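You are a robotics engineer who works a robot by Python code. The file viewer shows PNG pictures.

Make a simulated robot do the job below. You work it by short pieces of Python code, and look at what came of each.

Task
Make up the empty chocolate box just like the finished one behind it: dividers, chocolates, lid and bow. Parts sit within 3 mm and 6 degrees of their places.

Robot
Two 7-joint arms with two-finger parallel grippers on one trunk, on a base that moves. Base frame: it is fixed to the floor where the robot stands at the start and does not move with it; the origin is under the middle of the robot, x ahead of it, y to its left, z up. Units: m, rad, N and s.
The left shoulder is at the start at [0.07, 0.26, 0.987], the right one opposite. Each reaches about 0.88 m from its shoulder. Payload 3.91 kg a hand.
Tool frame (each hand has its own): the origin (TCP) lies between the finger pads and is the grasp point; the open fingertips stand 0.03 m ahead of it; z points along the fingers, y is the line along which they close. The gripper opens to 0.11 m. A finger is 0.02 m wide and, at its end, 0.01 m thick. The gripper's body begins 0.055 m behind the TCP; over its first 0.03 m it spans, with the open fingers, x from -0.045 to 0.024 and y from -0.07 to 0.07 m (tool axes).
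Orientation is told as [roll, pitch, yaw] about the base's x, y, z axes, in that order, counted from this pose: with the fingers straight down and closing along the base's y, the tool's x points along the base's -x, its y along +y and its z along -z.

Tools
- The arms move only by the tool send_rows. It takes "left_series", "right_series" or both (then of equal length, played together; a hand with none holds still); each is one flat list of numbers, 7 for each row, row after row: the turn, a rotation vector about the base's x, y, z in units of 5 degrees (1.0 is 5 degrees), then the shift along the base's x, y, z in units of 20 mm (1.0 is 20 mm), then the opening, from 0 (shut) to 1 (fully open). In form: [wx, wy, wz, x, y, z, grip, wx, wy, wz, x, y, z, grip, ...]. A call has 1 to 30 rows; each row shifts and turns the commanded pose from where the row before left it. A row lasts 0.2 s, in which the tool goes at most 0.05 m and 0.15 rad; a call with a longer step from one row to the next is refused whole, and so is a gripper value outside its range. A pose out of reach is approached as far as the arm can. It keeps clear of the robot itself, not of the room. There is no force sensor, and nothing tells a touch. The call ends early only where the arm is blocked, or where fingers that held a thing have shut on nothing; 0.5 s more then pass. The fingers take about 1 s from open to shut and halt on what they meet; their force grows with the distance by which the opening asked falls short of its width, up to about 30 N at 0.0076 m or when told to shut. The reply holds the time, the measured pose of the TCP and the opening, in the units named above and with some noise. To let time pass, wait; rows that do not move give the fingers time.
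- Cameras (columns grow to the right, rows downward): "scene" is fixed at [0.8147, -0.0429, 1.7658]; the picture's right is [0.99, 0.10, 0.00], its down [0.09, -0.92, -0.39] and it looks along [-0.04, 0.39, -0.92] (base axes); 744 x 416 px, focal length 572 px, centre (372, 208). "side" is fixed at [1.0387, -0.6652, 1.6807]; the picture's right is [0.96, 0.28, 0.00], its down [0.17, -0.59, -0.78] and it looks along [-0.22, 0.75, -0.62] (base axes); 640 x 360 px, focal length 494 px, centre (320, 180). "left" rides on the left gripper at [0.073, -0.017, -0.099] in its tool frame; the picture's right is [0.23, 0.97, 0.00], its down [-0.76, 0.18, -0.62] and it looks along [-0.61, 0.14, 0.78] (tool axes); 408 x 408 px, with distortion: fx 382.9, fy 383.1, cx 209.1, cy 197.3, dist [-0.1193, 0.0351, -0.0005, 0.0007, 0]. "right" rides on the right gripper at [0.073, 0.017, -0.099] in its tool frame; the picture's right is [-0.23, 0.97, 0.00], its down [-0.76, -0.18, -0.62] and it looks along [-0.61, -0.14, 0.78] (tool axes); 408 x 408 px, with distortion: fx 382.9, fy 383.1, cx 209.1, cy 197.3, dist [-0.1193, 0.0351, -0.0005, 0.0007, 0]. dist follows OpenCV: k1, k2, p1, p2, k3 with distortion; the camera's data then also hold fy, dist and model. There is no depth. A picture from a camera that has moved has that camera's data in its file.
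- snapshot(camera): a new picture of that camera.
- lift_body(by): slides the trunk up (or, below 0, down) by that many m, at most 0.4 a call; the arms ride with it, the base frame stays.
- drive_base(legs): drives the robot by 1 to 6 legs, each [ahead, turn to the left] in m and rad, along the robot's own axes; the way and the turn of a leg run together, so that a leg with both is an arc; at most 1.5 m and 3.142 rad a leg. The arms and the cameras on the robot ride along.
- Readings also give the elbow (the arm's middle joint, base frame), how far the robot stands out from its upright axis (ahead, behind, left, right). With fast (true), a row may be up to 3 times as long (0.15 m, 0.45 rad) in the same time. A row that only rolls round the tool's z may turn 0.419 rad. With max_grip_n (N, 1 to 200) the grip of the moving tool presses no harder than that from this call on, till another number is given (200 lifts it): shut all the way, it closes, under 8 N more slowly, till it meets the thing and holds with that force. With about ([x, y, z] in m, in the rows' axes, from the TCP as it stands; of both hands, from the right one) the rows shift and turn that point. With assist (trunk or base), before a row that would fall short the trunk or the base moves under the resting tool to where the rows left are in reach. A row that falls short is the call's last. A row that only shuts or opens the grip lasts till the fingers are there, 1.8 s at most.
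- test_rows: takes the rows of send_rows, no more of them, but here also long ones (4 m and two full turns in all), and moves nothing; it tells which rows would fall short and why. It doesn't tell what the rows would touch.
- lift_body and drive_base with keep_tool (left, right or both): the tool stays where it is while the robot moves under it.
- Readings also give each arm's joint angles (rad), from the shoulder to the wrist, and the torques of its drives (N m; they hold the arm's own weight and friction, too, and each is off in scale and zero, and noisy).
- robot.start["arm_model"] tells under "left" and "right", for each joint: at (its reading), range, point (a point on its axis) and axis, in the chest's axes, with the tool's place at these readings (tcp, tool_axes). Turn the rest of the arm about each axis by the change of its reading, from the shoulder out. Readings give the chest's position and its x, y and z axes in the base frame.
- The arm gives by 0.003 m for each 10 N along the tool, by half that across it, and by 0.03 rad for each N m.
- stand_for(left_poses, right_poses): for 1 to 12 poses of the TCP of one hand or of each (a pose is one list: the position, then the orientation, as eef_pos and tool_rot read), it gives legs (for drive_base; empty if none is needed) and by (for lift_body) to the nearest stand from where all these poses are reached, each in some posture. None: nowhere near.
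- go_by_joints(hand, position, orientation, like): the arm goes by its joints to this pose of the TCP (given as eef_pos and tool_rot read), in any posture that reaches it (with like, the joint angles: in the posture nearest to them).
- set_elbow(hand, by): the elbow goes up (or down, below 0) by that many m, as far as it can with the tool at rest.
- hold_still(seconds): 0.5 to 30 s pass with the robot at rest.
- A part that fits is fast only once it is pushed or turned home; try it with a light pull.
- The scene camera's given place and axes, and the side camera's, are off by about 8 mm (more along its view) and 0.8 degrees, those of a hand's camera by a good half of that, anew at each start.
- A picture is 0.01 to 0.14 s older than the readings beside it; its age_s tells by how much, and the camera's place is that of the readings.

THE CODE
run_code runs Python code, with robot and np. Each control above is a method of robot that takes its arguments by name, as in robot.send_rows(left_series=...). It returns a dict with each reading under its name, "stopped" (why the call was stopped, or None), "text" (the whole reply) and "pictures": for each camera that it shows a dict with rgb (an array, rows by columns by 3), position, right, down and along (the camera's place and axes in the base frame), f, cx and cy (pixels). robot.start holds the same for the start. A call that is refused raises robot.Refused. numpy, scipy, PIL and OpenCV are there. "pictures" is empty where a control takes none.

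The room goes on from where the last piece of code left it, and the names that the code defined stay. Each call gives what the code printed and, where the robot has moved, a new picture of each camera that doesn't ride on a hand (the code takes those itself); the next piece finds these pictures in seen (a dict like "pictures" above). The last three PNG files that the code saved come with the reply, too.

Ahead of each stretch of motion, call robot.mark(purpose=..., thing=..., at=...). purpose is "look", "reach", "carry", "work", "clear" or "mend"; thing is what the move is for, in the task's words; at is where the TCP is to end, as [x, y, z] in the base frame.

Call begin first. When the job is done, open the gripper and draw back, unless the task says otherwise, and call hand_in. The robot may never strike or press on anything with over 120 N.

Request:
begin()

```text
The code runs in /workdir/runs/start0.
time: 0.0
left_eef_pos: [0.4531, 0.3685, 1.0279]
left_tool_rot: [0.001, 0.0, 0.0]
left_opening: 0.11
left_joint angles: [2.71, 0.635, -2.382, 1.766, -1.461, 0.819, 2.374]
left_joint torques: [15.51, -7.51, 4.78, -3.62, 0.07, -0.04, 0.07]
left_elbow: [0.2221, 0.4671, 1.2646]
right_eef_pos: [0.5271, -0.0147, 1.0819]
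right_tool_rot: [0.001, 0.001, 0.0]
right_opening: 0.1101
right_joint angles: [2.665, -0.218, -2.56, 1.243, -0.466, 1.365, -2.99]
right_joint torques: [17.83, 8.83, 1.29, -6.9, -0.1, -0.06, 0.05]
right_elbow: [0.2612, -0.1603, 1.3017]
trunk travel left (down, up): [-0.497, 0.443]
robot x, y, heading: [0.0003, -0.0004, 0.001]
stands out: [0.572, 0.284, 0.551, 0.328]
chest position: [-0.0005, 0.0001, 0.9869]
chest axes: [[1.0, 0.0, -0.0002], [0.0, 1.0, -0.0002], [0.0002, 0.0002, 1.0]]
at 0 s; pictures: scene, side
```

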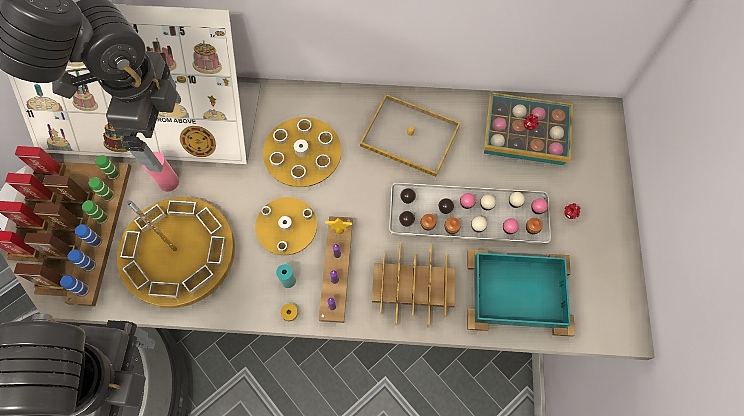

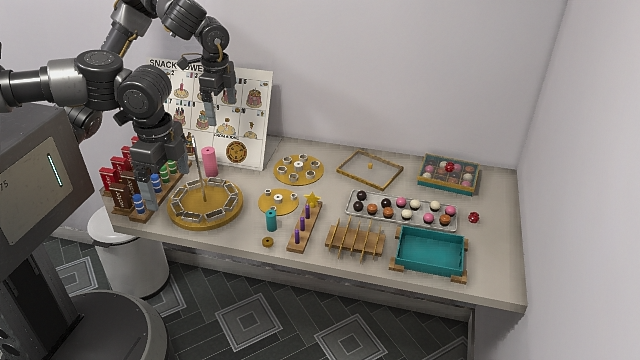

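```python
from PIL import Image
import cv2, json
print(robot.start.keys())
for k,v in robot.start.items():
    if k not in ('pictures',): print(k, v)
P=robot.start['pictures']
for k,p in P.items():
    print(k,{a:b for a,b in p.items() if a!='rgb'})
def crop(img,x0,y0,x1,y1,s,name):
    im=Image.fromarray(img).crop((x0,y0,x1,y1)).resize((int((x1-x0)*s),int((y1-y0)*s)),Image.LANCZOS); im.save(name)
crop(P['scene']['rgb'],340,70,620,350,4,'a.png')
crop(P['side']['rgb'],310,135,500,295,6,'b.png')
print([m for m in dir(robot) if not m.startswith('_')])
```

```text
dict_keys(['stopped', 'text', 'time', 'left_eef_pos', 'left_tool_rot', 'left_opening', 'left_joint angles', 'left_joint torques', 'left_elbow', 'right_eef_pos', 'right_tool_rot', 'right_opening', 'right_joint angles', 'right_joint torques', 'right_elbow', 'trunk travel left (down, up)', 'robot x, y, heading', 'stands out', 'chest position', 'chest axes', 'pictures', 'arm_model'])
stopped None
text time: 0.0
left_eef_pos: [0.4531, 0.3685, 1.0279]
left_tool_rot: [0.001, 0.0, 0.0]
left_opening: 0.11
left_joint angles: [2.71, 0.635, -2.382, 1.766, -1.461, 0.819, 2.374]
left_joint torques: [15.51, -7.51, 4.78, -3.62, 0.07, -0.04, 0.07]
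left_elbow: [0.2221, 0.4671, 1.2646]
right_eef_pos: [0.5271, -0.0147, 1.0819]
right_tool_rot: [0.001, 0.001, 0.0]
right_opening: 0.1101
right_joint angles: [2.665, -0.218, -2.56, 1.243, -0.466, 1.365, -2.99]
right_joint torques: [17.83, 8.83, 1.29, -6.9, -0.1, -0.06, 0.05]
right_elbow: [0.2612, -0.1603, 1.3017]
trunk travel left (down, up): [-0.497, 0.443]
robot x, y, heading: [0.0003, -0.0004, 0.001]
stands out: [0.572, 0.284, 0.551, 0.328]
chest position: [-0.0005, 0.0001, 0.9869]
chest axes: [[1.0, 0.0, -0.0002], [0.0, 1.0, -0.0002], [0.0002, 0.0002, 1.0]]
time 0.0
left_eef_pos [0.4531, 0.3685, 1.0279]
left_tool_rot [0.001, 0.0, 0.0]
left_opening 0.11
left_joint angles [2.71, 0.635, -2.382, 1.766, -1.461, 0.819, 2.374]
left_joint torques [15.51, -7.51, 4.78, -3.62, 0.07, -0.04, 0.07]
left_elbow [0.2221, 0.4671, 1.2646]
right_eef_pos [0.5271, -0.0147, 1.0819]
right_tool_rot [0.001, 0.001, 0.0]
right_opening 0.1101
right_joint angles [2.665, -0.218, -2.56, 1.243, -0.466, 1.365, -2.99]
right_joint torques [17.83, 8.83, 1.29, -6.9, -0.1, -0.06, 0.05]
right_elbow [0.2612, -0.1603, 1.3017]
trunk travel left (down, up) [-0.497, 0.443]
robot x, y, heading [0.0003, -0.0004, 0.001]
stands out [0.572, 0.284, 0.551, 0.328]
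chest position [-0.0005, 0.0001, 0.9869]
chest axes [[1.0, 0.0, -0.0002], [0.0, 1.0, -0.0002], [0.0002, 0.0002, 1.0]]
arm_model {'left': {'at': [2.71032, 0.63565, -2.38237, 1.76662, -1.45997, 0.81873, 2.37365], 'range': [[-1.15192, 2.96706], [-0.40143, 2.56563], [-2.56563, 2.56563], [0.03491, 2.51327], [-1.46608, 1.46608], [-2.00713, 2.00713], [-3.00197, 3.00197]], 'point': [[0.0699, 0.1876, 0.0001], [0.0699, 0.26, 0.0001], [0.108, 0.3273, 0.0831], [0.2228, 0.4674, 0.2789], [0.4117, 0.3292, 0.2841], [0.4525, 0.3685, 0.2311], [0.4525, 0.3685, 0.1761]], 'axis': [[0.0, -1.0, -0.0002], [-0.9085, -0.0001, 0.4178], [-0.3362, -0.5936, -0.7312], [0.4455, 0.5838, -0.6788], [-0.4913, -0.4744, -0.7305], [-0.6946, 0.7194, -0.0001], [-0.0002, -0.0001, 1.0]], 'slides': [False, False, False, False, False, False, False], 'tcp': [0.4525, 0.3686, 0.0411], 'tool_axes': [[-1.0, 0.0, -0.0002], [0.0, 1.0, 0.0001], [0.0002, 0.0001, -1.0]]}, 'right': {'at': [2.66494, -0.21782, -2.56005, 1.24233, -0.46635, 1.36485, -2.98905], 'range': [[-1.15192, 2.96706], [-0.40143, 2.56563], [-2.56563, 2.56563], [0.03491, 2.51327], [-1.46608, 1.46608], [-2.00713, 2.00713], [-3.00197, 3.00197]], 'point': [[0.0699, -0.188, 0.0], [0.0699, -0.2603, 0.0], [0.1207, -0.2358, 0.0985], [0.2607, -0.162, 0.3132], [0.4516, -0.027, 0.3012], [0.5266, -0.0155, 0.2853], [0.5266, -0.0155, 0.2303]], 'axis': [[0.0, -1.0, -0.0002], [0.8886, 0.0001, -0.4587], [0.4479, 0.2159, 0.8676], [-0.5709, 0.8158, 0.0917], [0.202, 0.0313, 0.9789], [-0.1521, 0.9884, -0.0002], [0.0001, -0.0002, -1.0]], 'slides': [False, False, False, False, False, False, False], 'tcp': [0.5266, -0.0155, 0.0953], 'tool_axes': [[-1.0, -0.0002, -0.0001], [-0.0002, 1.0, -0.0002], [0.0001, -0.0002, -1.0]]}}
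scene {'position': array([ 0.8147, -0.0429,  1.7658]), 'right': array([0.995 , 0.0998, 0.    ]), 'down': array([ 0.092 , -0.9168, -0.3886]), 'along': array([-0.0388,  0.3866, -0.9214]), 'f': 571.5, 'cx': 372.0, 'cy': 208.0, 'age_s': 0.072}
right {'position': array([0.453 , 0.0012, 1.1817]), 'right': array([ 2.274e-01,  9.738e-01, -8.000e-04]), 'down': array([ 0.7618, -0.1774,  0.6231]), 'along': array([ 0.6066, -0.1423, -0.7821]), 'f': 382.9, 'cx': 209.1, 'cy': 197.3, 'fy': 383.1, 'dist': array([-0.1193,  0.0351, -0.0005,  0.0007,  0.    ]), 'model': 'radial', 'age_s': 0.036}
left {'position': array([0.3793, 0.3511, 1.1263]), 'right': array([-2.271e-01,  9.738e-01, -2.000e-04]), 'down': array([0.762 , 0.1778, 0.6226]), 'along': array([ 0.6065,  0.1412, -0.7825]), 'f': 382.9, 'cx': 209.1, 'cy': 197.3, 'fy': 383.1, 'dist': array([-0.1193,  0.0351, -0.0005,  0.0007,  0.    ]), 'model': 'radial', 'age_s': 0.025}
side {'position': array([ 1.0387, -0.6652,  1.6807]), 'right': array([0.9597, 0.281 , 0.    ]), 'down': array([ 0.1742, -0.5949, -0.7847]), 'along': array([-0.2205,  0.7531, -0.6199]), 'f': 494.5, 'cx': 320.0, 'cy': 180.0, 'age_s': 0.059}
['Refused', 'start']
at 0 s; pictures: a.png, b.png
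```

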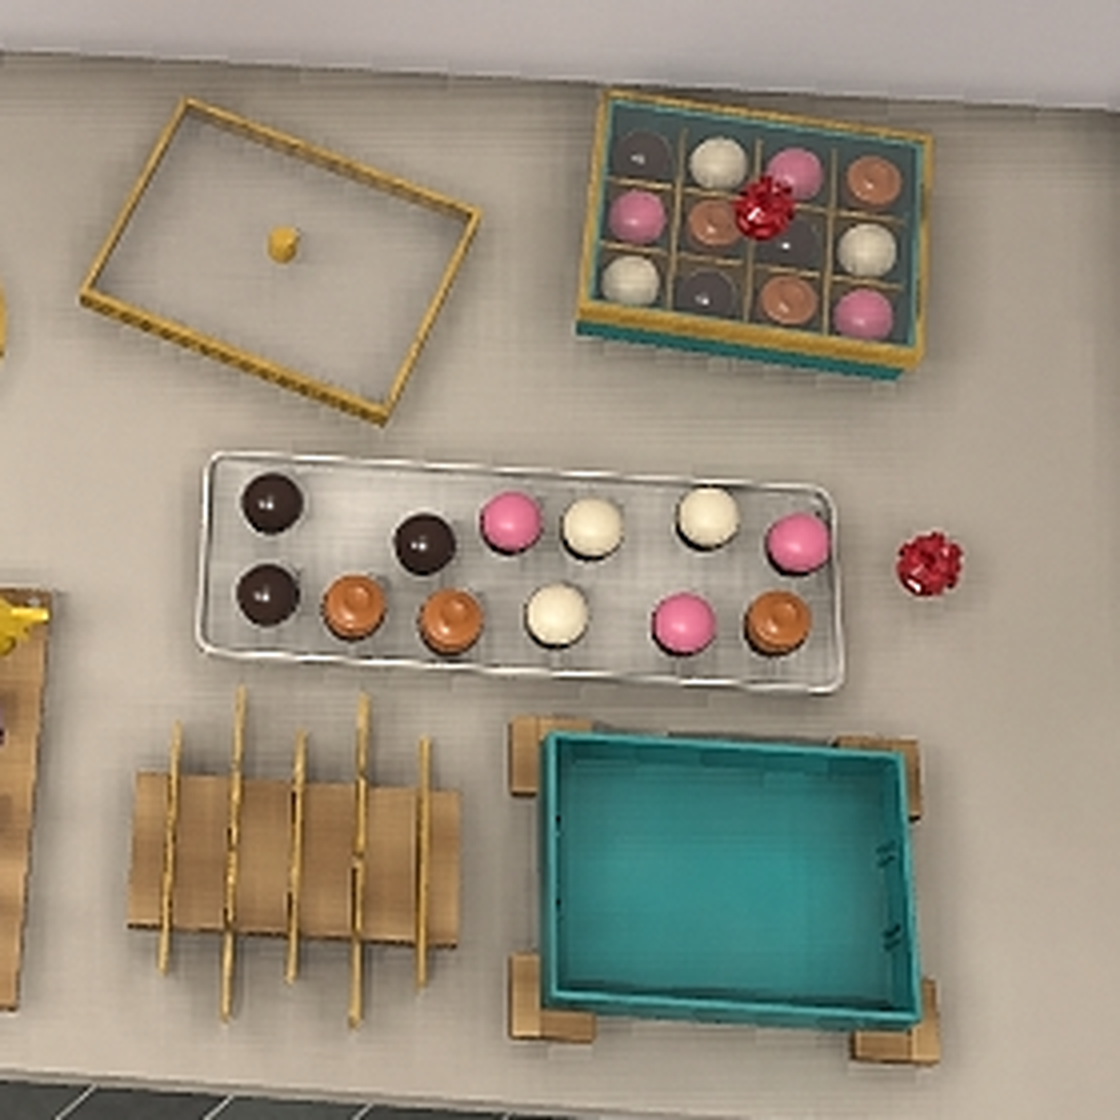

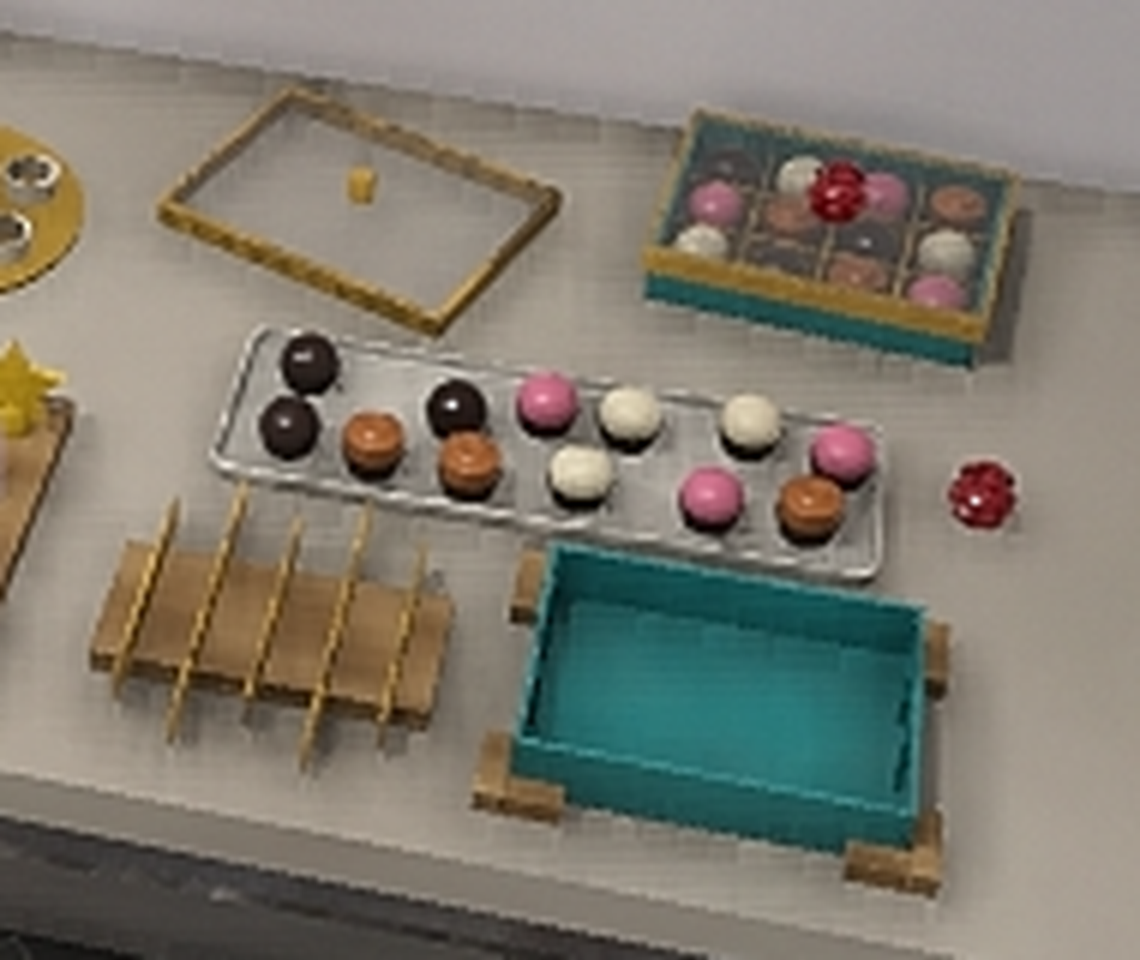

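```python
import time
from scipy.spatial.transform import Rotation as Rot
np.set_printoptions(precision=4,suppress=True,linewidth=160)
def snap(cam,n=1):
    ps=[]
    for i in range(n):
        r=robot.snapshot(camera=cam); ps.append(r['pictures'][cam])
    p=dict(ps[-1]); p['rgb']=np.clip(np.mean([q['rgb'].astype(float) for q in ps],0)+0.5,0,255).astype(np.uint8)
    p['frgb']=np.mean([q['rgb'].astype(float) for q in ps],0)
    for k in ('position','right','down','along'):
        p[k]=np.mean([q[k] for q in ps],0)
    p['r']={k:v for k,v in r.items() if k!='pictures'}
    return p
t=time.time()
S0=snap('scene',8); D0=snap('side',8)
print(time.time()-t, S0['r']['time'], D0['r']['time'])
def Rm(p):
    R=np.array([p['right'],p['down'],p['along']],float).T
    u,s,vt=np.linalg.svd(R); return u@vt
def ray(p,u,v):
    if 'dist' in p:
        K=np.array([[p['f'],0,p['cx']],[0,p['fy'],p['cy']],[0,0,1]])
        x,y=cv2.undistortPointsIter(np.array([[[u,v]]],float),K,np.array(p['dist'],float),None,None,(cv2.TERM_CRITERIA_COUNT,30,0))[0,0]
    else: x,y=(u-p['cx'])/p['f'],(v-p['cy'])/p['f']
    d=Rm(p)@np.array([x,y,1.]); return np.array(p['position'],float),d/np.linalg.norm(d)
def onz(p,u,v,z):
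    o,d=ray(p,u,v); return o+d*(z-o[2])/d[2]
def tri(*obs):
    A=np.zeros((3,3));b=np.zeros(3);rs=[]
    for p,u,v in obs:
        o,d=ray(p,u,v); M=np.eye(3)-np.outer(d,d);A+=M;b+=M@o;rs.append((M,o))
    X=np.linalg.solve(A,b); return X,max(np.linalg.norm(M@(X-o)) for M,o in rs)
def proj(p,X):
    X=np.atleast_2d(X); c=(X-p['position'])@Rm(p); x=c[:,0]/c[:,2];y=c[:,1]/c[:,2]
    if 'dist' in p:
        k1,k2,p1,p2,k3=p['dist'];r2=x*x+y*y;f=1+k1*r2+k2*r2**2+k3*r2**3
        x,y=x*f+2*p1*x*y+p2*(r2+2*x*x),y*f+p1*(r2+2*y*y)+2*p2*x*y
    return np.stack([p['f']*x+p['cx'],p.get('fy',p['f'])*y+p['cy']],1)
sa=lambda x,y:(S0,340+x/4,70+y/4)
sb=lambda x,y:(D0,310+x/6,135+y/6)
for n,a,b in [('box top FL',(545,1003),(515,742)),('box top FR',(919,1021),(918,815)),('box top BL',(548,734),(552,545)),('box top BR',(903,754),(925,607)),
 ('knob',(283,240),(362,176)),('bow',(930,564),(982,494)),('lid1',(186,99),(292,89)),('lid2',(480,210),(561,192)),('lid3',(385,415),(438,322)),('lid4',(81,293),(160,205)),
 ('fin BL',(605,91),(696,110)),('fin BR',(934,135),(1019,173)),('fin FL',(579,305),(645,251)),('fin FR',(921,352),(986,320)),
 ('rack FL',(129,925),(91,652)),('rack FR',(457,943),(430,712)),('rack BL',(137,773),(129,541)),('rack BR',(461,792),(456,598)),
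 ('choc',(272,503),(309,363)),('choc',(798,543),(843,453)),('tray FR',(835,688),(872,575)),('jig',(938,1060),(938,880)),('jig',(511,1036),(473,793))]:
    print(n,*tri(sa(*a),sb(*b)))
print(tri((S0,653,357),(D0,527,307)),tri((S0,622,97),(D0,517,169)))
crop(S0['rgb'],470,80,590,175,9,'a.png')
crop(S0['rgb'],360,230,590,345,6,'b.png')
crop(D0['rgb'],315,205,480,290,8,'c.png')
```

```text
Traceback (most recent call last):
  File "code2", line 17, in <module>
    print(time.time()-t, S0['r']['time'], D0['r']['time'])
                         ~~~~~~~^^^^^^^^
KeyError: 'time'
at 0 s; pictures: none, as the robot has not moved
```

```python
print(S0['r'])
def Rm(p):
    R=np.array([p['right'],p['down'],p['along']],float).T
    u,s,vt=np.linalg.svd(R); return u@vt
def ray(p,u,v):
    if 'dist' in p:
        K=np.array([[p['f'],0,p['cx']],[0,p['fy'],p['cy']],[0,0,1]])
        xd,yd=(u-p['cx'])/p['f'],(v-p['cy'])/p['fy'];x,y=xd,yd
        k1,k2,p1,p2,k3=p['dist']
        for i in range(15):
            r2=x*x+y*y;f=1+k1*r2+k2*r2**2+k3*r2**3
            x,y=(xd-2*p1*x*y-p2*(r2+2*x*x))/f,(yd-p1*(r2+2*y*y)-2*p2*x*y)/f
    else: x,y=(u-p['cx'])/p['f'],(v-p['cy'])/p['f']
    d=Rm(p)@np.array([x,y,1.]); return np.array(p['position'],float),d/np.linalg.norm(d)
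def onz(p,u,v,z):
    o,d=ray(p,u,v); return o+d*(z-o[2])/d[2]
def tri(*obs):
    A=np.zeros((3,3));b=np.zeros(3);rs=[]
    for p,u,v in obs:
        o,d=ray(p,u,v); M=np.eye(3)-np.outer(d,d);A+=M;b+=M@o;rs.append((M,o))
    X=np.linalg.solve(A,b); return X,max(np.linalg.norm(M@(X-o)) for M,o in rs)
def proj(p,X):
    X=np.atleast_2d(X); c=(X-p['position'])@Rm(p); x=c[:,0]/c[:,2];y=c[:,1]/c[:,2]
    if 'dist' in p:
        k1,k2,p1,p2,k3=p['dist'];r2=x*x+y*y;f=1+k1*r2+k2*r2**2+k3*r2**3
        x,y=x*f+2*p1*x*y+p2*(r2+2*x*x),y*f+p1*(r2+2*y*y)+2*p2*x*y
    return np.stack([p['f']*x+p['cx'],p.get('fy',p['f'])*y+p['cy']],1)
sa=lambda x,y:(S0,340+x/4,70+y/4)
sb=lambda x,y:(D0,310+x/6,135+y/6)
for n,a,b in [('box top FL',(545,1003),(515,742)),('box top FR',(919,1021),(918,815)),('box top BL',(548,734),(552,545)),('box top BR',(903,754),(925,607)),
 ('knob',(283,240),(362,176)),('bow',(930,564),(982,494)),('lid1',(186,99),(292,89)),('lid2',(480,210),(561,192)),('lid3',(385,415),(438,322)),('lid4',(81,293),(160,205)),
 ('fin BL',(605,91),(696,110)),('fin BR',(934,135),(1019,173)),('fin FL',(579,305),(645,251)),('fin FR',(921,352),(986,320)),
 ('rack FL',(129,925),(91,652)),('rack FR',(457,943),(430,712)),('rack BL',(137,773),(129,541)),('rack BR',(461,792),(456,598)),
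 ('choc',(272,503),(309,363)),('choc',(798,543),(843,453)),('tray FR',(835,688),(872,575)),('jig',(938,1060),(938,880)),('jig',(511,1036),(473,793))]:
    print(n,*tri(sa(*a),sb(*b)))
print(tri((S0,653,357),(D0,527,307)),tri((S0,622,97),(D0,517,169)))
crop(S0['rgb'],470,80,590,175,9,'a.png')
crop(S0['rgb'],360,230,590,345,6,'b.png')
crop(D0['rgb'],315,205,480,290,8,'c.png')
```

```text
{'stopped': None, 'text': 'taken', 'taken': ''}
box top FL [0.9786 0.18   0.7807] 0.005360401753943304
box top FR [1.1395 0.1887 0.778 ] 0.004681923201222829
box top BL [0.9759 0.3031 0.7777] 0.004285805492643101
box top BR [1.1357 0.3096 0.7777] 0.003949882352034111
knob [0.8383 0.5515 0.7741] 0.005480353398586818
bow [1.1586 0.4145 0.7564] 0.0041039404972620305
lid1 [0.7819 0.6407 0.7579] 0.005539665776980334
lid2 [0.9371 0.5893 0.7572] 0.005031306992517
lid3 [0.8953 0.4682 0.7559] 0.004935923267521195
lid4 [0.7397 0.5203 0.7576] 0.0054151275058630655
fin BL [0.9962 0.6553 0.7758] 0.0052204724817685386
fin BR [1.1625 0.6447 0.7765] 0.004330648885375789
fin FL [0.9862 0.5296 0.7736] 0.00522829456087713
fin FR [1.1518 0.5185 0.776 ] 0.004314457744243333
rack FL [0.7948 0.2005 0.7605] 0.004160834272023896
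rack FR [0.9412 0.2073 0.7596] 0.004277412359990737
rack BL [0.7918 0.2715 0.7605] 0.004647586066351195
rack BR [0.9397 0.2774 0.7598] 0.004058872872430895
choc [0.8431 0.4119 0.763 ] 0.004554191055236579
choc [1.0942 0.4158 0.7642] 0.004590421176334506
tray FR [1.1134 0.3475 0.7549] 0.005020268770642739
jig [1.1528 0.1768 0.7571] 0.0035262543459871113
jig [0.9666 0.1684 0.759 ] 0.004154558981330202
(array([1.2945, 0.1556, 0.7392]), np.float64(0.003308055047455351)) (array([1.2788, 0.6962, 0.7429]), np.float64(0.0059727210833118195))
at 0 s; pictures: a.png, b.png, c.png
```

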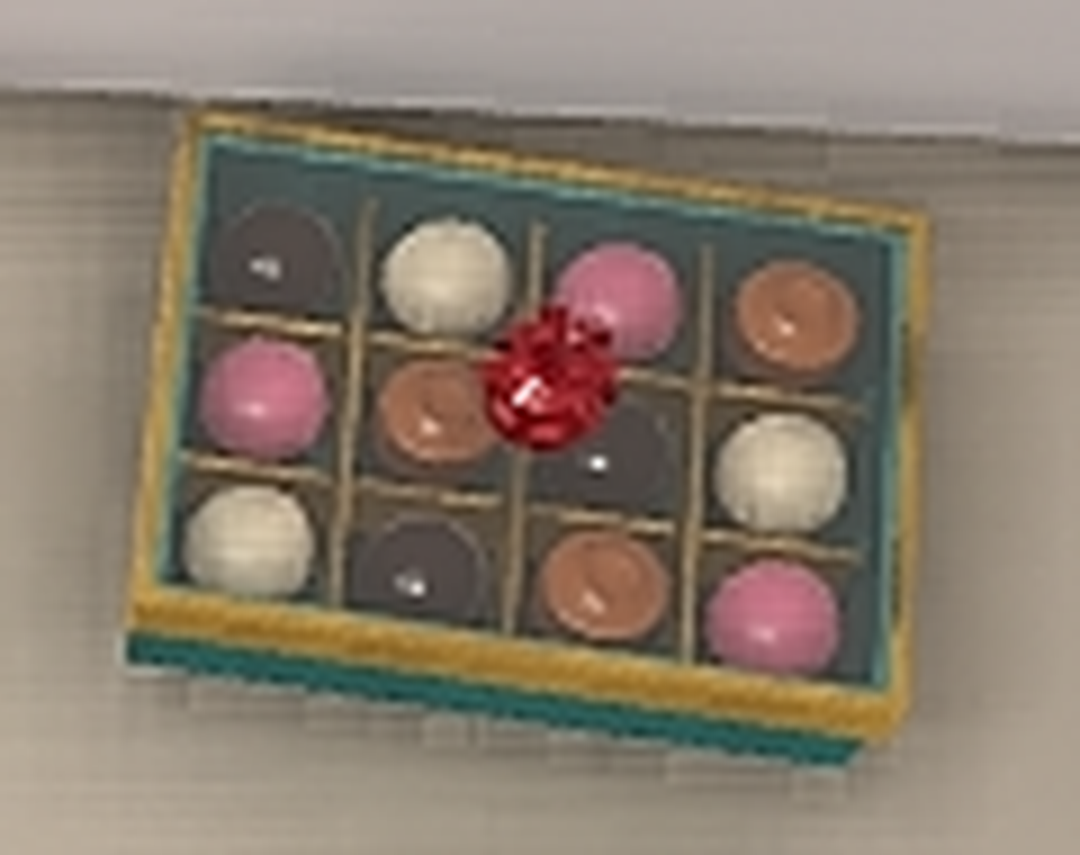

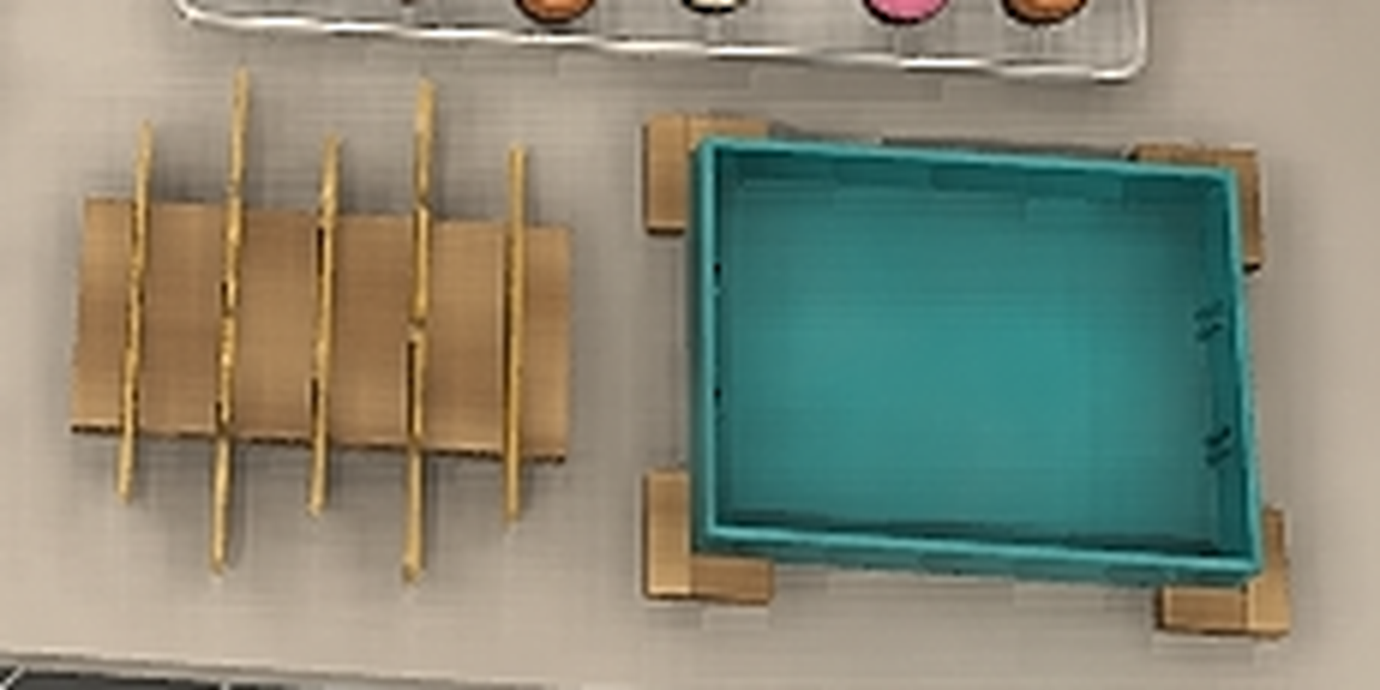

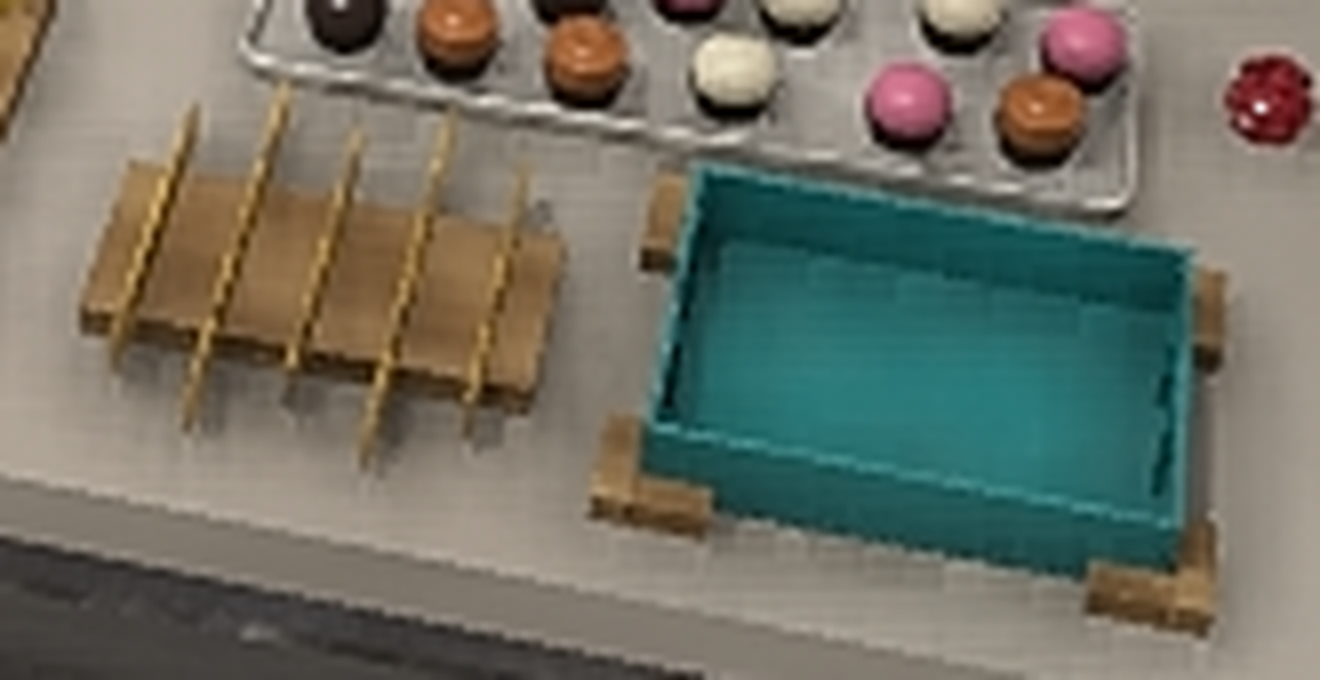

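```python
L0=snap('left',4);R0=snap('right',4)
Image.fromarray(np.hstack([L0['rgb'],R0['rgb']])).resize((1632,816),Image.LANCZOS).save('a.png')
crop(D0['rgb'],0,0,640,360,2.5,'b.png')
crop(S0['rgb'],0,0,744,416,2.2,'c.png')
for uv in [(38,310),(200,331),(400,343),(653,357),(622,97),(250,78)]: print(uv,onz(S0,*uv,0.74))
for uv in [(190,385),(180,345),(185,415)]: print(uv,onz(S0,*uv,0.25),onz(S0,*uv,0.1))
for uv in [(165,335),(100,293),(130,300)]: print(uv,onz(D0,*uv,0.25),onz(D0,*uv,0.1))
for uv in [(465,322),(170,262),(468,358),(520,358)]: print(uv,onz(D0,*uv,0.0))
for uv in [(533,356),(533,410),(545,410)]: print(uv,onz(S0,*uv,0.0))
```

```text
(38, 310) [0.1895 0.1276 0.74  ]
(200, 331) [0.4897 0.1197 0.74  ]
(400, 343) [0.8468 0.1342 0.74  ]
(653, 357) [1.2905 0.1544 0.74  ]
(622, 97) [1.2738 0.6948 0.74  ]
(250, 78) [0.4796 0.6638 0.74  ]
(190, 385) [0.3387 0.0603 0.25  ] [0.2915 0.0705 0.1   ]
(180, 345) [0.2903 0.1563 0.25  ] [0.2384 0.176  0.1   ]
(185, 415) [ 0.3423 -0.0116  0.25  ] [ 0.2955 -0.0086  0.1   ]
(165, 335) [0.2675 0.1255 0.25  ] [0.1867 0.2084 0.1   ]
(100, 293) [-0.0491  0.2158  0.25  ] [-0.1632  0.3081  0.1   ]
(130, 300) [0.073  0.2189 0.25  ] [-0.0283  0.3116  0.1   ]
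(465, 322) [1.2593 0.6564 0.    ]
(170, 262) [-0.0431  0.6103  0.    ]
(468, 358) [1.2798 0.4953 0.    ]
(520, 358) [1.4678 0.5503 0.    ]
(533, 356) [1.2731 0.2635 0.    ]
(533, 410) [1.2717 0.1084 0.    ]
(545, 410) [1.3066 0.1119 0.    ]
at 0 s; pictures: a.png, b.png, c.png
```

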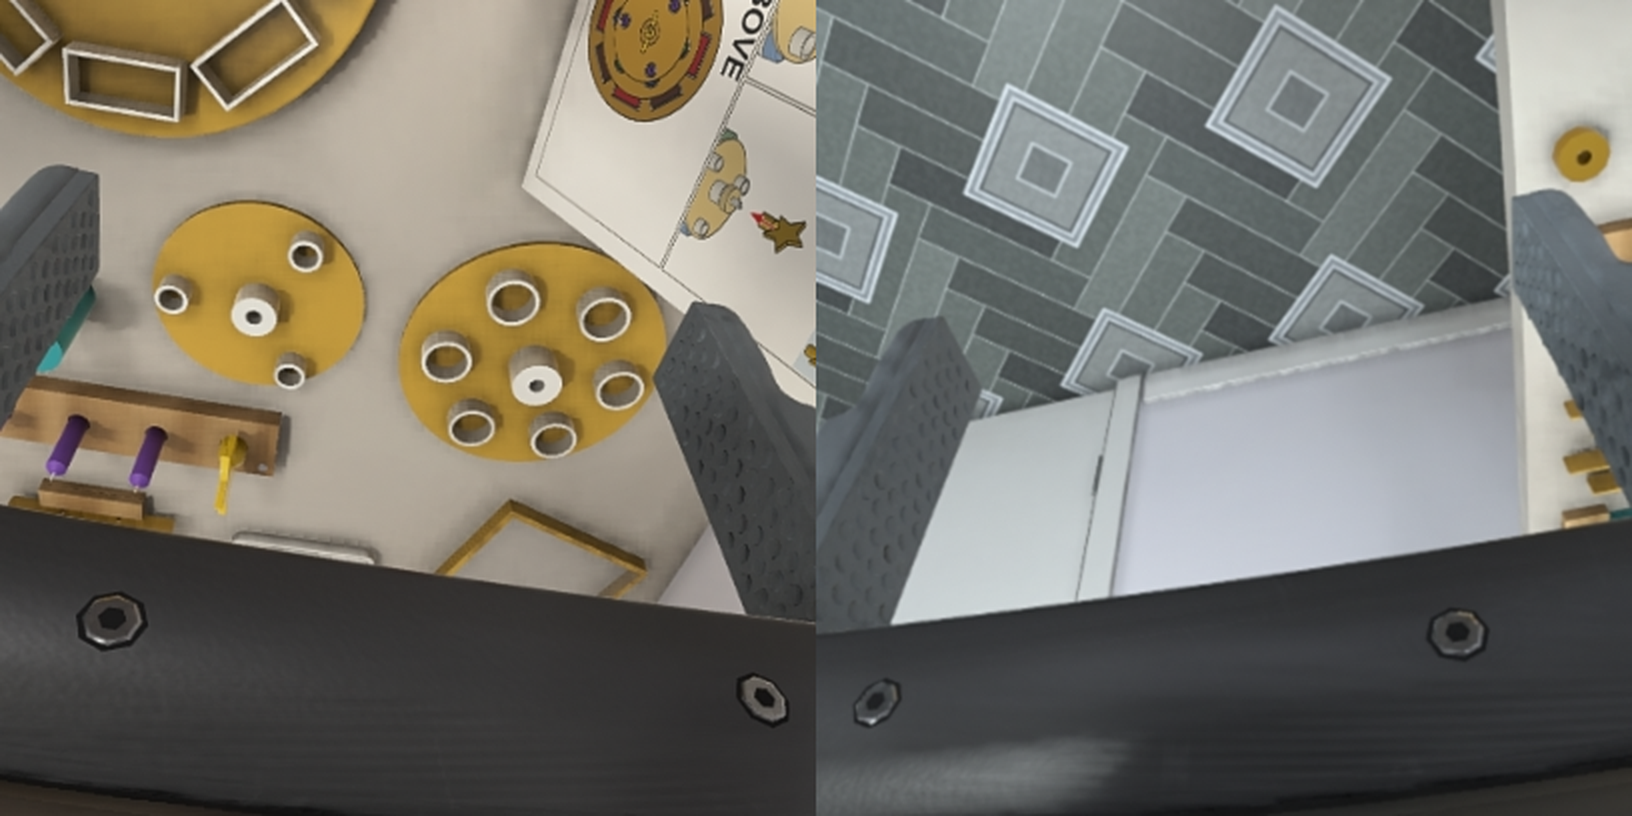

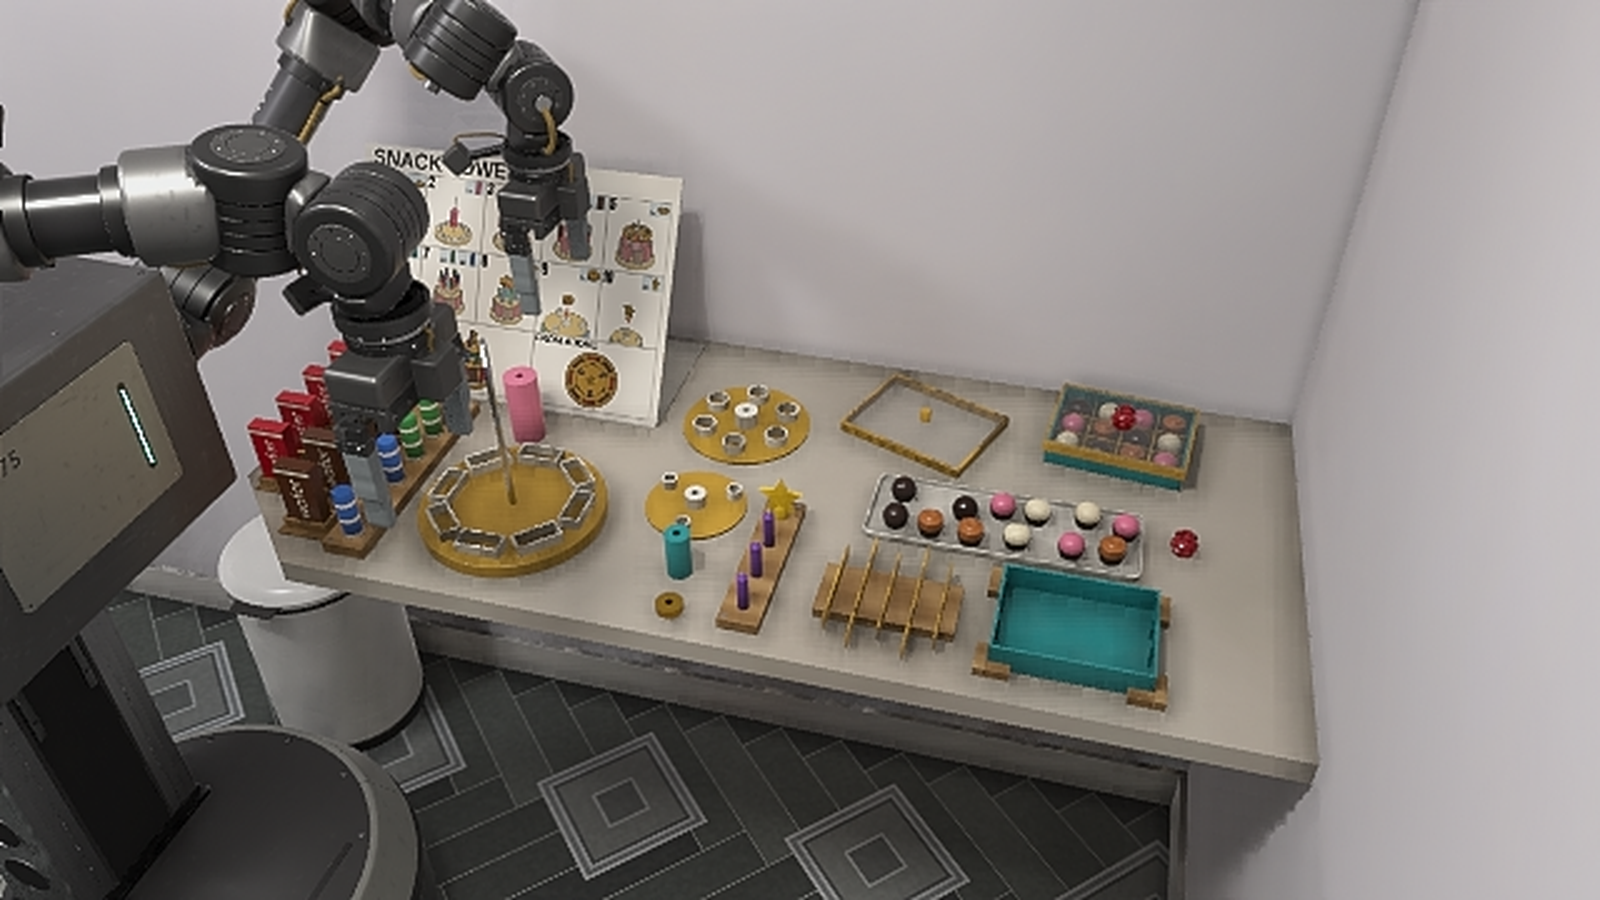

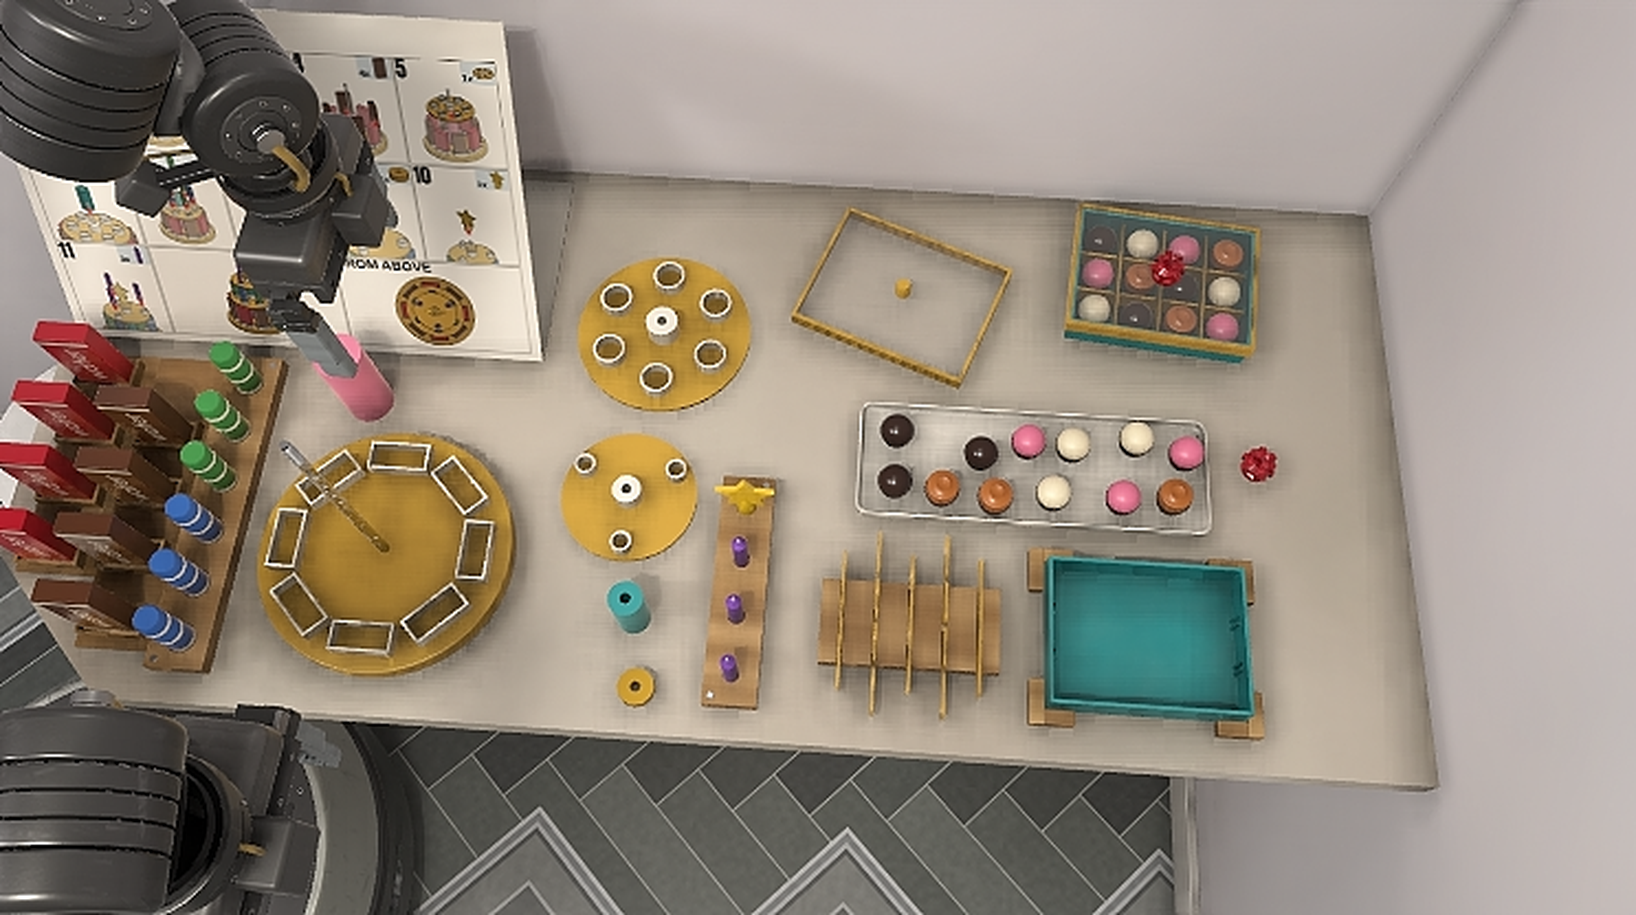

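```python
sc=lambda x,y:(S0,x/2.2,y/2.2); sd=lambda x,y:(D0,x/2.5,y/2.5)
print('rod',tri(sc(284,444),sd(484,343)))
print('pink',tri(sc(338,352),sd(520,376)))
print('wafer',tri(sc(37,583),sd(272,461)),tri(sc(40,325),sd(330,345)))
print('poster',tri(sc(502,22),sd(683,178)))
print('star',tri(sc(745,482),sd(781,480)))
print('table corner',onz(D0,283/2.5,562/2.5,0.74))
def ony(p,u,v,y):
    o,d=ray(p,u,v); return o+d*(y-o[1])/d[1]
for y in (0.1,0.13,0.16,0.19):
    print(y,'chest',ony(*sd(157,262),y),ony(*sd(236,476),y),'col',ony(*sd(208,790),y))
def pose(x,y,z,yaw): return [x,y,z,0,0,np.radians(yaw)]
PS=[pose(.81,.24,.785,92.7),pose(.92,.24,.785,92.7),pose(1.057,.245,.78,2.7),pose(1.11,.21,.78,92.7),pose(1.16,.41,.78,45),pose(.84,.55,.79,70),pose(1.1,.41,.78,92),pose(1.16,.41,.86,45)]
print(robot.stand_for(left_poses=PS))
print(robot.stand_for(right_poses=PS))
```

```text
rod (array([0.4257, 0.2601, 0.9839]), np.float64(0.005173947420843757))
pink (array([0.3733, 0.4029, 0.8367]), np.float64(0.004514801164250612))
wafer (array([0.1866, 0.1839, 0.8329]), np.float64(0.0013079847425290227)) (array([0.1135, 0.4047, 0.8318]), np.float64(0.0032435451114933836))
poster (array([0.5152, 0.6037, 1.0184]), np.float64(0.005616796440352803))
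star (array([0.721 , 0.3309, 0.8127]), np.float64(0.004110746306043985))
table corner [0.2136 0.1267 0.74  ]
0.1 chest [0.22   0.1    1.1315] [0.2206 0.1    0.8855] col [-0.0247  0.1     0.275 ]
0.13 chest [0.1879 0.13   1.1099] [0.1886 0.13   0.8543] col [-0.0664  0.13    0.2199]
0.16 chest [0.1558 0.16   1.0884] [0.1565 0.16   0.8231] col [-0.1081  0.16    0.1647]
0.19 chest [0.1237 0.19   1.0669] [0.1244 0.19   0.792 ] col [-0.1497  0.19    0.1096]
{'stopped': None, 'text': 'legs: [[0.0, -0.11], [0.6792, 0.0], [0.0, 0.11]]\nby: 0.3', 'legs': [[0.0, -0.11], [0.6792, 0.0], [0.0, 0.11]], 'by': 0.3, 'pictures': {}}
{'stopped': None, 'text': 'legs: [[0.0, 0.124], [0.6047, 0.0], [0.0, 0.923]]\nby: 0.2', 'legs': [[0.0, 0.124], [0.6047, 0.0], [0.0, 0.923]], 'by': 0.2, 'pictures': {}}
at 0 s; pictures: scene, side
```

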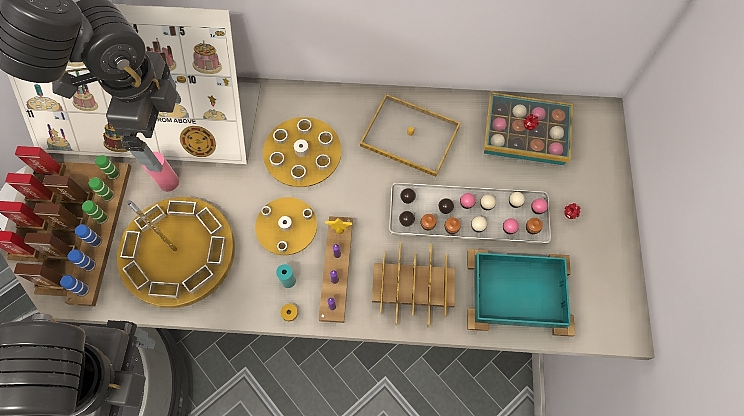

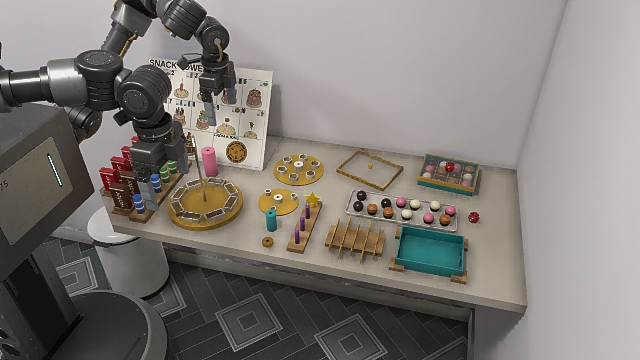

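```python
from scipy.optimize import least_squares
AM=robot.start['arm_model']
def rv(a,t):
    a=np.asarray(a,float);a=a/np.linalg.norm(a);K=np.array([[0,-a[2],a[1]],[a[2],0,-a[0]],[-a[1],a[0],0]]);return np.eye(3)+np.sin(t)*K+(1-np.cos(t))*K@K
def fk(h,q):
    m=AM[h];R=np.eye(3);t=np.zeros(3);pts=[];axs=[]
    for i in range(7):
        p=np.array(m['point'][i]);a=np.array(m['axis'][i]);pts.append(R@p+t);axs.append(R@a)
        Ri=rv(a,q[i]-m['at'][i]);t=t+R@(p-Ri@p);R=R@Ri
    return R@np.array(m['tcp'])+t,R@np.array(m['tool_axes']).T,np.array(pts),np.array(axs)
R0t=np.diag([-1.,1,-1])
def toolR(rpy): return Rot.from_euler('xyz',rpy).as_matrix()@R0t
def ik(h,p,R,q0,it=60):
    lo,hi=np.array(AM[h]['range']).T;q=np.array(q0,float);mid=(lo+hi)/2;hw=(hi-lo)/2
    for k in range(it):
        x,Rc,pts,axs=fk(h,q);e=np.r_[p-x,Rot.from_matrix(R@Rc.T).as_rotvec()*0.3]
        J=np.vstack([np.cross(axs,x-pts).T,axs.T*0.3]);Ji=J.T@np.linalg.inv(J@J.T+1e-4*np.eye(6))
        g=-((q-mid)/hw)**7*0.3 if k<it-8 else 0*q
        dq=Ji@e+(np.eye(7)-Ji@J)@g;dq*=min(1,0.4/np.abs(dq).max()) if np.abs(dq).max()>0 else 1
        q=np.clip(q+dq,lo,hi)
    return q,np.linalg.norm(e),np.min(np.minimum(q-lo,hi-q)),np.linalg.svd(J)[1][-1]
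def evalstand(h,bx,by,th,cz,T,verbose=False):
    Rb=rv([0,0,1],np.radians(th));q=np.array(AM[h]['at']);out=[]
    for x,y,z,yaw in T:
        p=Rb.T@(np.array([x,y,z])-[bx,by,cz]);R=Rb.T@toolR([0,0,np.radians(yaw)])
        q,e,m,s=ik(h,p,R,q,30);out.append((e,m,s))
        if verbose: print((x,y,z,yaw),q.round(2),round(e,4),round(m,2),round(s,3),'elbow',(Rb@fk(h,q)[2][3]+[bx,by,cz]).round(2))
    out=np.array(out);return out[:,0].max(),out[:,1].min(),out[:,2].min()
def TT(a,b): return [(.84,.24,.9,a),(.81,.24,.785,a),(.92,.24,.785,a),(1.057,.245,.78,b),(1.11,.21,.78,a),(1.16,.41,.78,b),(1.1,.41,.78,a),(.84,.55,.79,a-20),(.84,.41,.78,b)]
res=[]
t=time.time()
for h,(a,b) in [('left',(92,2)),('left',(-88,2))]:
  for bx,by,th in [(.6,-.1,0),(.5,-.1,0),(.55,-.15,20),(.65,-.15,20),(.6,-.2,45),(.7,-.2,45),(.8,-.25,60)]:
    for cz in (1.1,1.2,1.3):
        print(h,a,bx,by,th,cz,np.round(evalstand(h,bx,by,th,cz,TT(a,b)),3))
print(time.time()-t)
```

```text
left 92 0.6 -0.1 0 1.1 [0.97  0.    0.034]
left 92 0.6 -0.1 0 1.2 [0.537 0.    0.047]
left 92 0.6 -0.1 0 1.3 [0.565 0.    0.013]
left 92 0.5 -0.1 0 1.1 [1.271 0.    0.013]
left 92 0.5 -0.1 0 1.2 [0.471 0.    0.029]
left 92 0.5 -0.1 0 1.3 [0.423 0.    0.038]
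left 92 0.55 -0.15 20 1.1 [0.425 0.    0.031]
left 92 0.55 -0.15 20 1.2 [0.397 0.    0.017]
left 92 0.55 -0.15 20 1.3 [0.421 0.    0.006]
left 92 0.65 -0.15 20 1.1 [0.536 0.    0.043]
left 92 0.65 -0.15 20 1.2 [0.441 0.    0.02 ]
left 92 0.65 -0.15 20 1.3 [0.384 0.    0.   ]
left 92 0.6 -0.2 45 1.1 [0.282 0.    0.019]
left 92 0.6 -0.2 45 1.2 [0.294 0.    0.019]
left 92 0.6 -0.2 45 1.3 [1.411 0.    0.031]
left 92 0.7 -0.2 45 1.1 [0.326 0.    0.009]
left 92 0.7 -0.2 45 1.2 [0.307 0.    0.   ]
left 92 0.7 -0.2 45 1.3 [0.319 0.    0.032]
left 92 0.8 -0.25 60 1.1 [0.248 0.    0.017]
left 92 0.8 -0.25 60 1.2 [0.19  0.    0.017]
left 92 0.8 -0.25 60 1.3 [0.133 0.    0.017]
left -88 0.6 -0.1 0 1.1 [0.172 0.    0.075]
left -88 0.6 -0.1 0 1.2 [0.134 0.    0.05 ]
left -88 0.6 -0.1 0 1.3 [0.014 0.    0.039]
left -88 0.5 -0.1 0 1.1 [0.015 0.    0.026]
left -88 0.5 -0.1 0 1.2 [0.083 0.    0.021]
left -88 0.5 -0.1 0 1.3 [1.235 0.    0.03 ]
left -88 0.55 -0.15 20 1.1 [0.331 0.    0.018]
left -88 0.55 -0.15 20 1.2 [0.222 0.    0.018]
left -88 0.55 -0.15 20 1.3 [0.222 0.    0.018]
left -88 0.65 -0.15 20 1.1 [0.075 0.    0.043]
left -88 0.65 -0.15 20 1.2 [0.036 0.    0.02 ]
left -88 0.65 -0.15 20 1.3 [0.14 0.   0.01]
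left -88 0.6 -0.2 45 1.1 [0.262 0.    0.017]
left -88 0.6 -0.2 45 1.2 [0.277 0.    0.018]
left -88 0.6 -0.2 45 1.3 [0.463 0.    0.009]
left -88 0.7 -0.2 45 1.1 [0.239 0.    0.034]
left -88 0.7 -0.2 45 1.2 [0.241 0.    0.012]
left -88 0.7 -0.2 45 1.3 [0.26  0.    0.018]
left -88 0.8 -0.25 60 1.1 [0.25  0.    0.015]
left -88 0.8 -0.25 60 1.2 [0.242 0.    0.017]
left -88 0.8 -0.25 60 1.3 [0.28  0.    0.018]
2.766549587249756
at 0 s; pictures: none, as the robot has not moved
```

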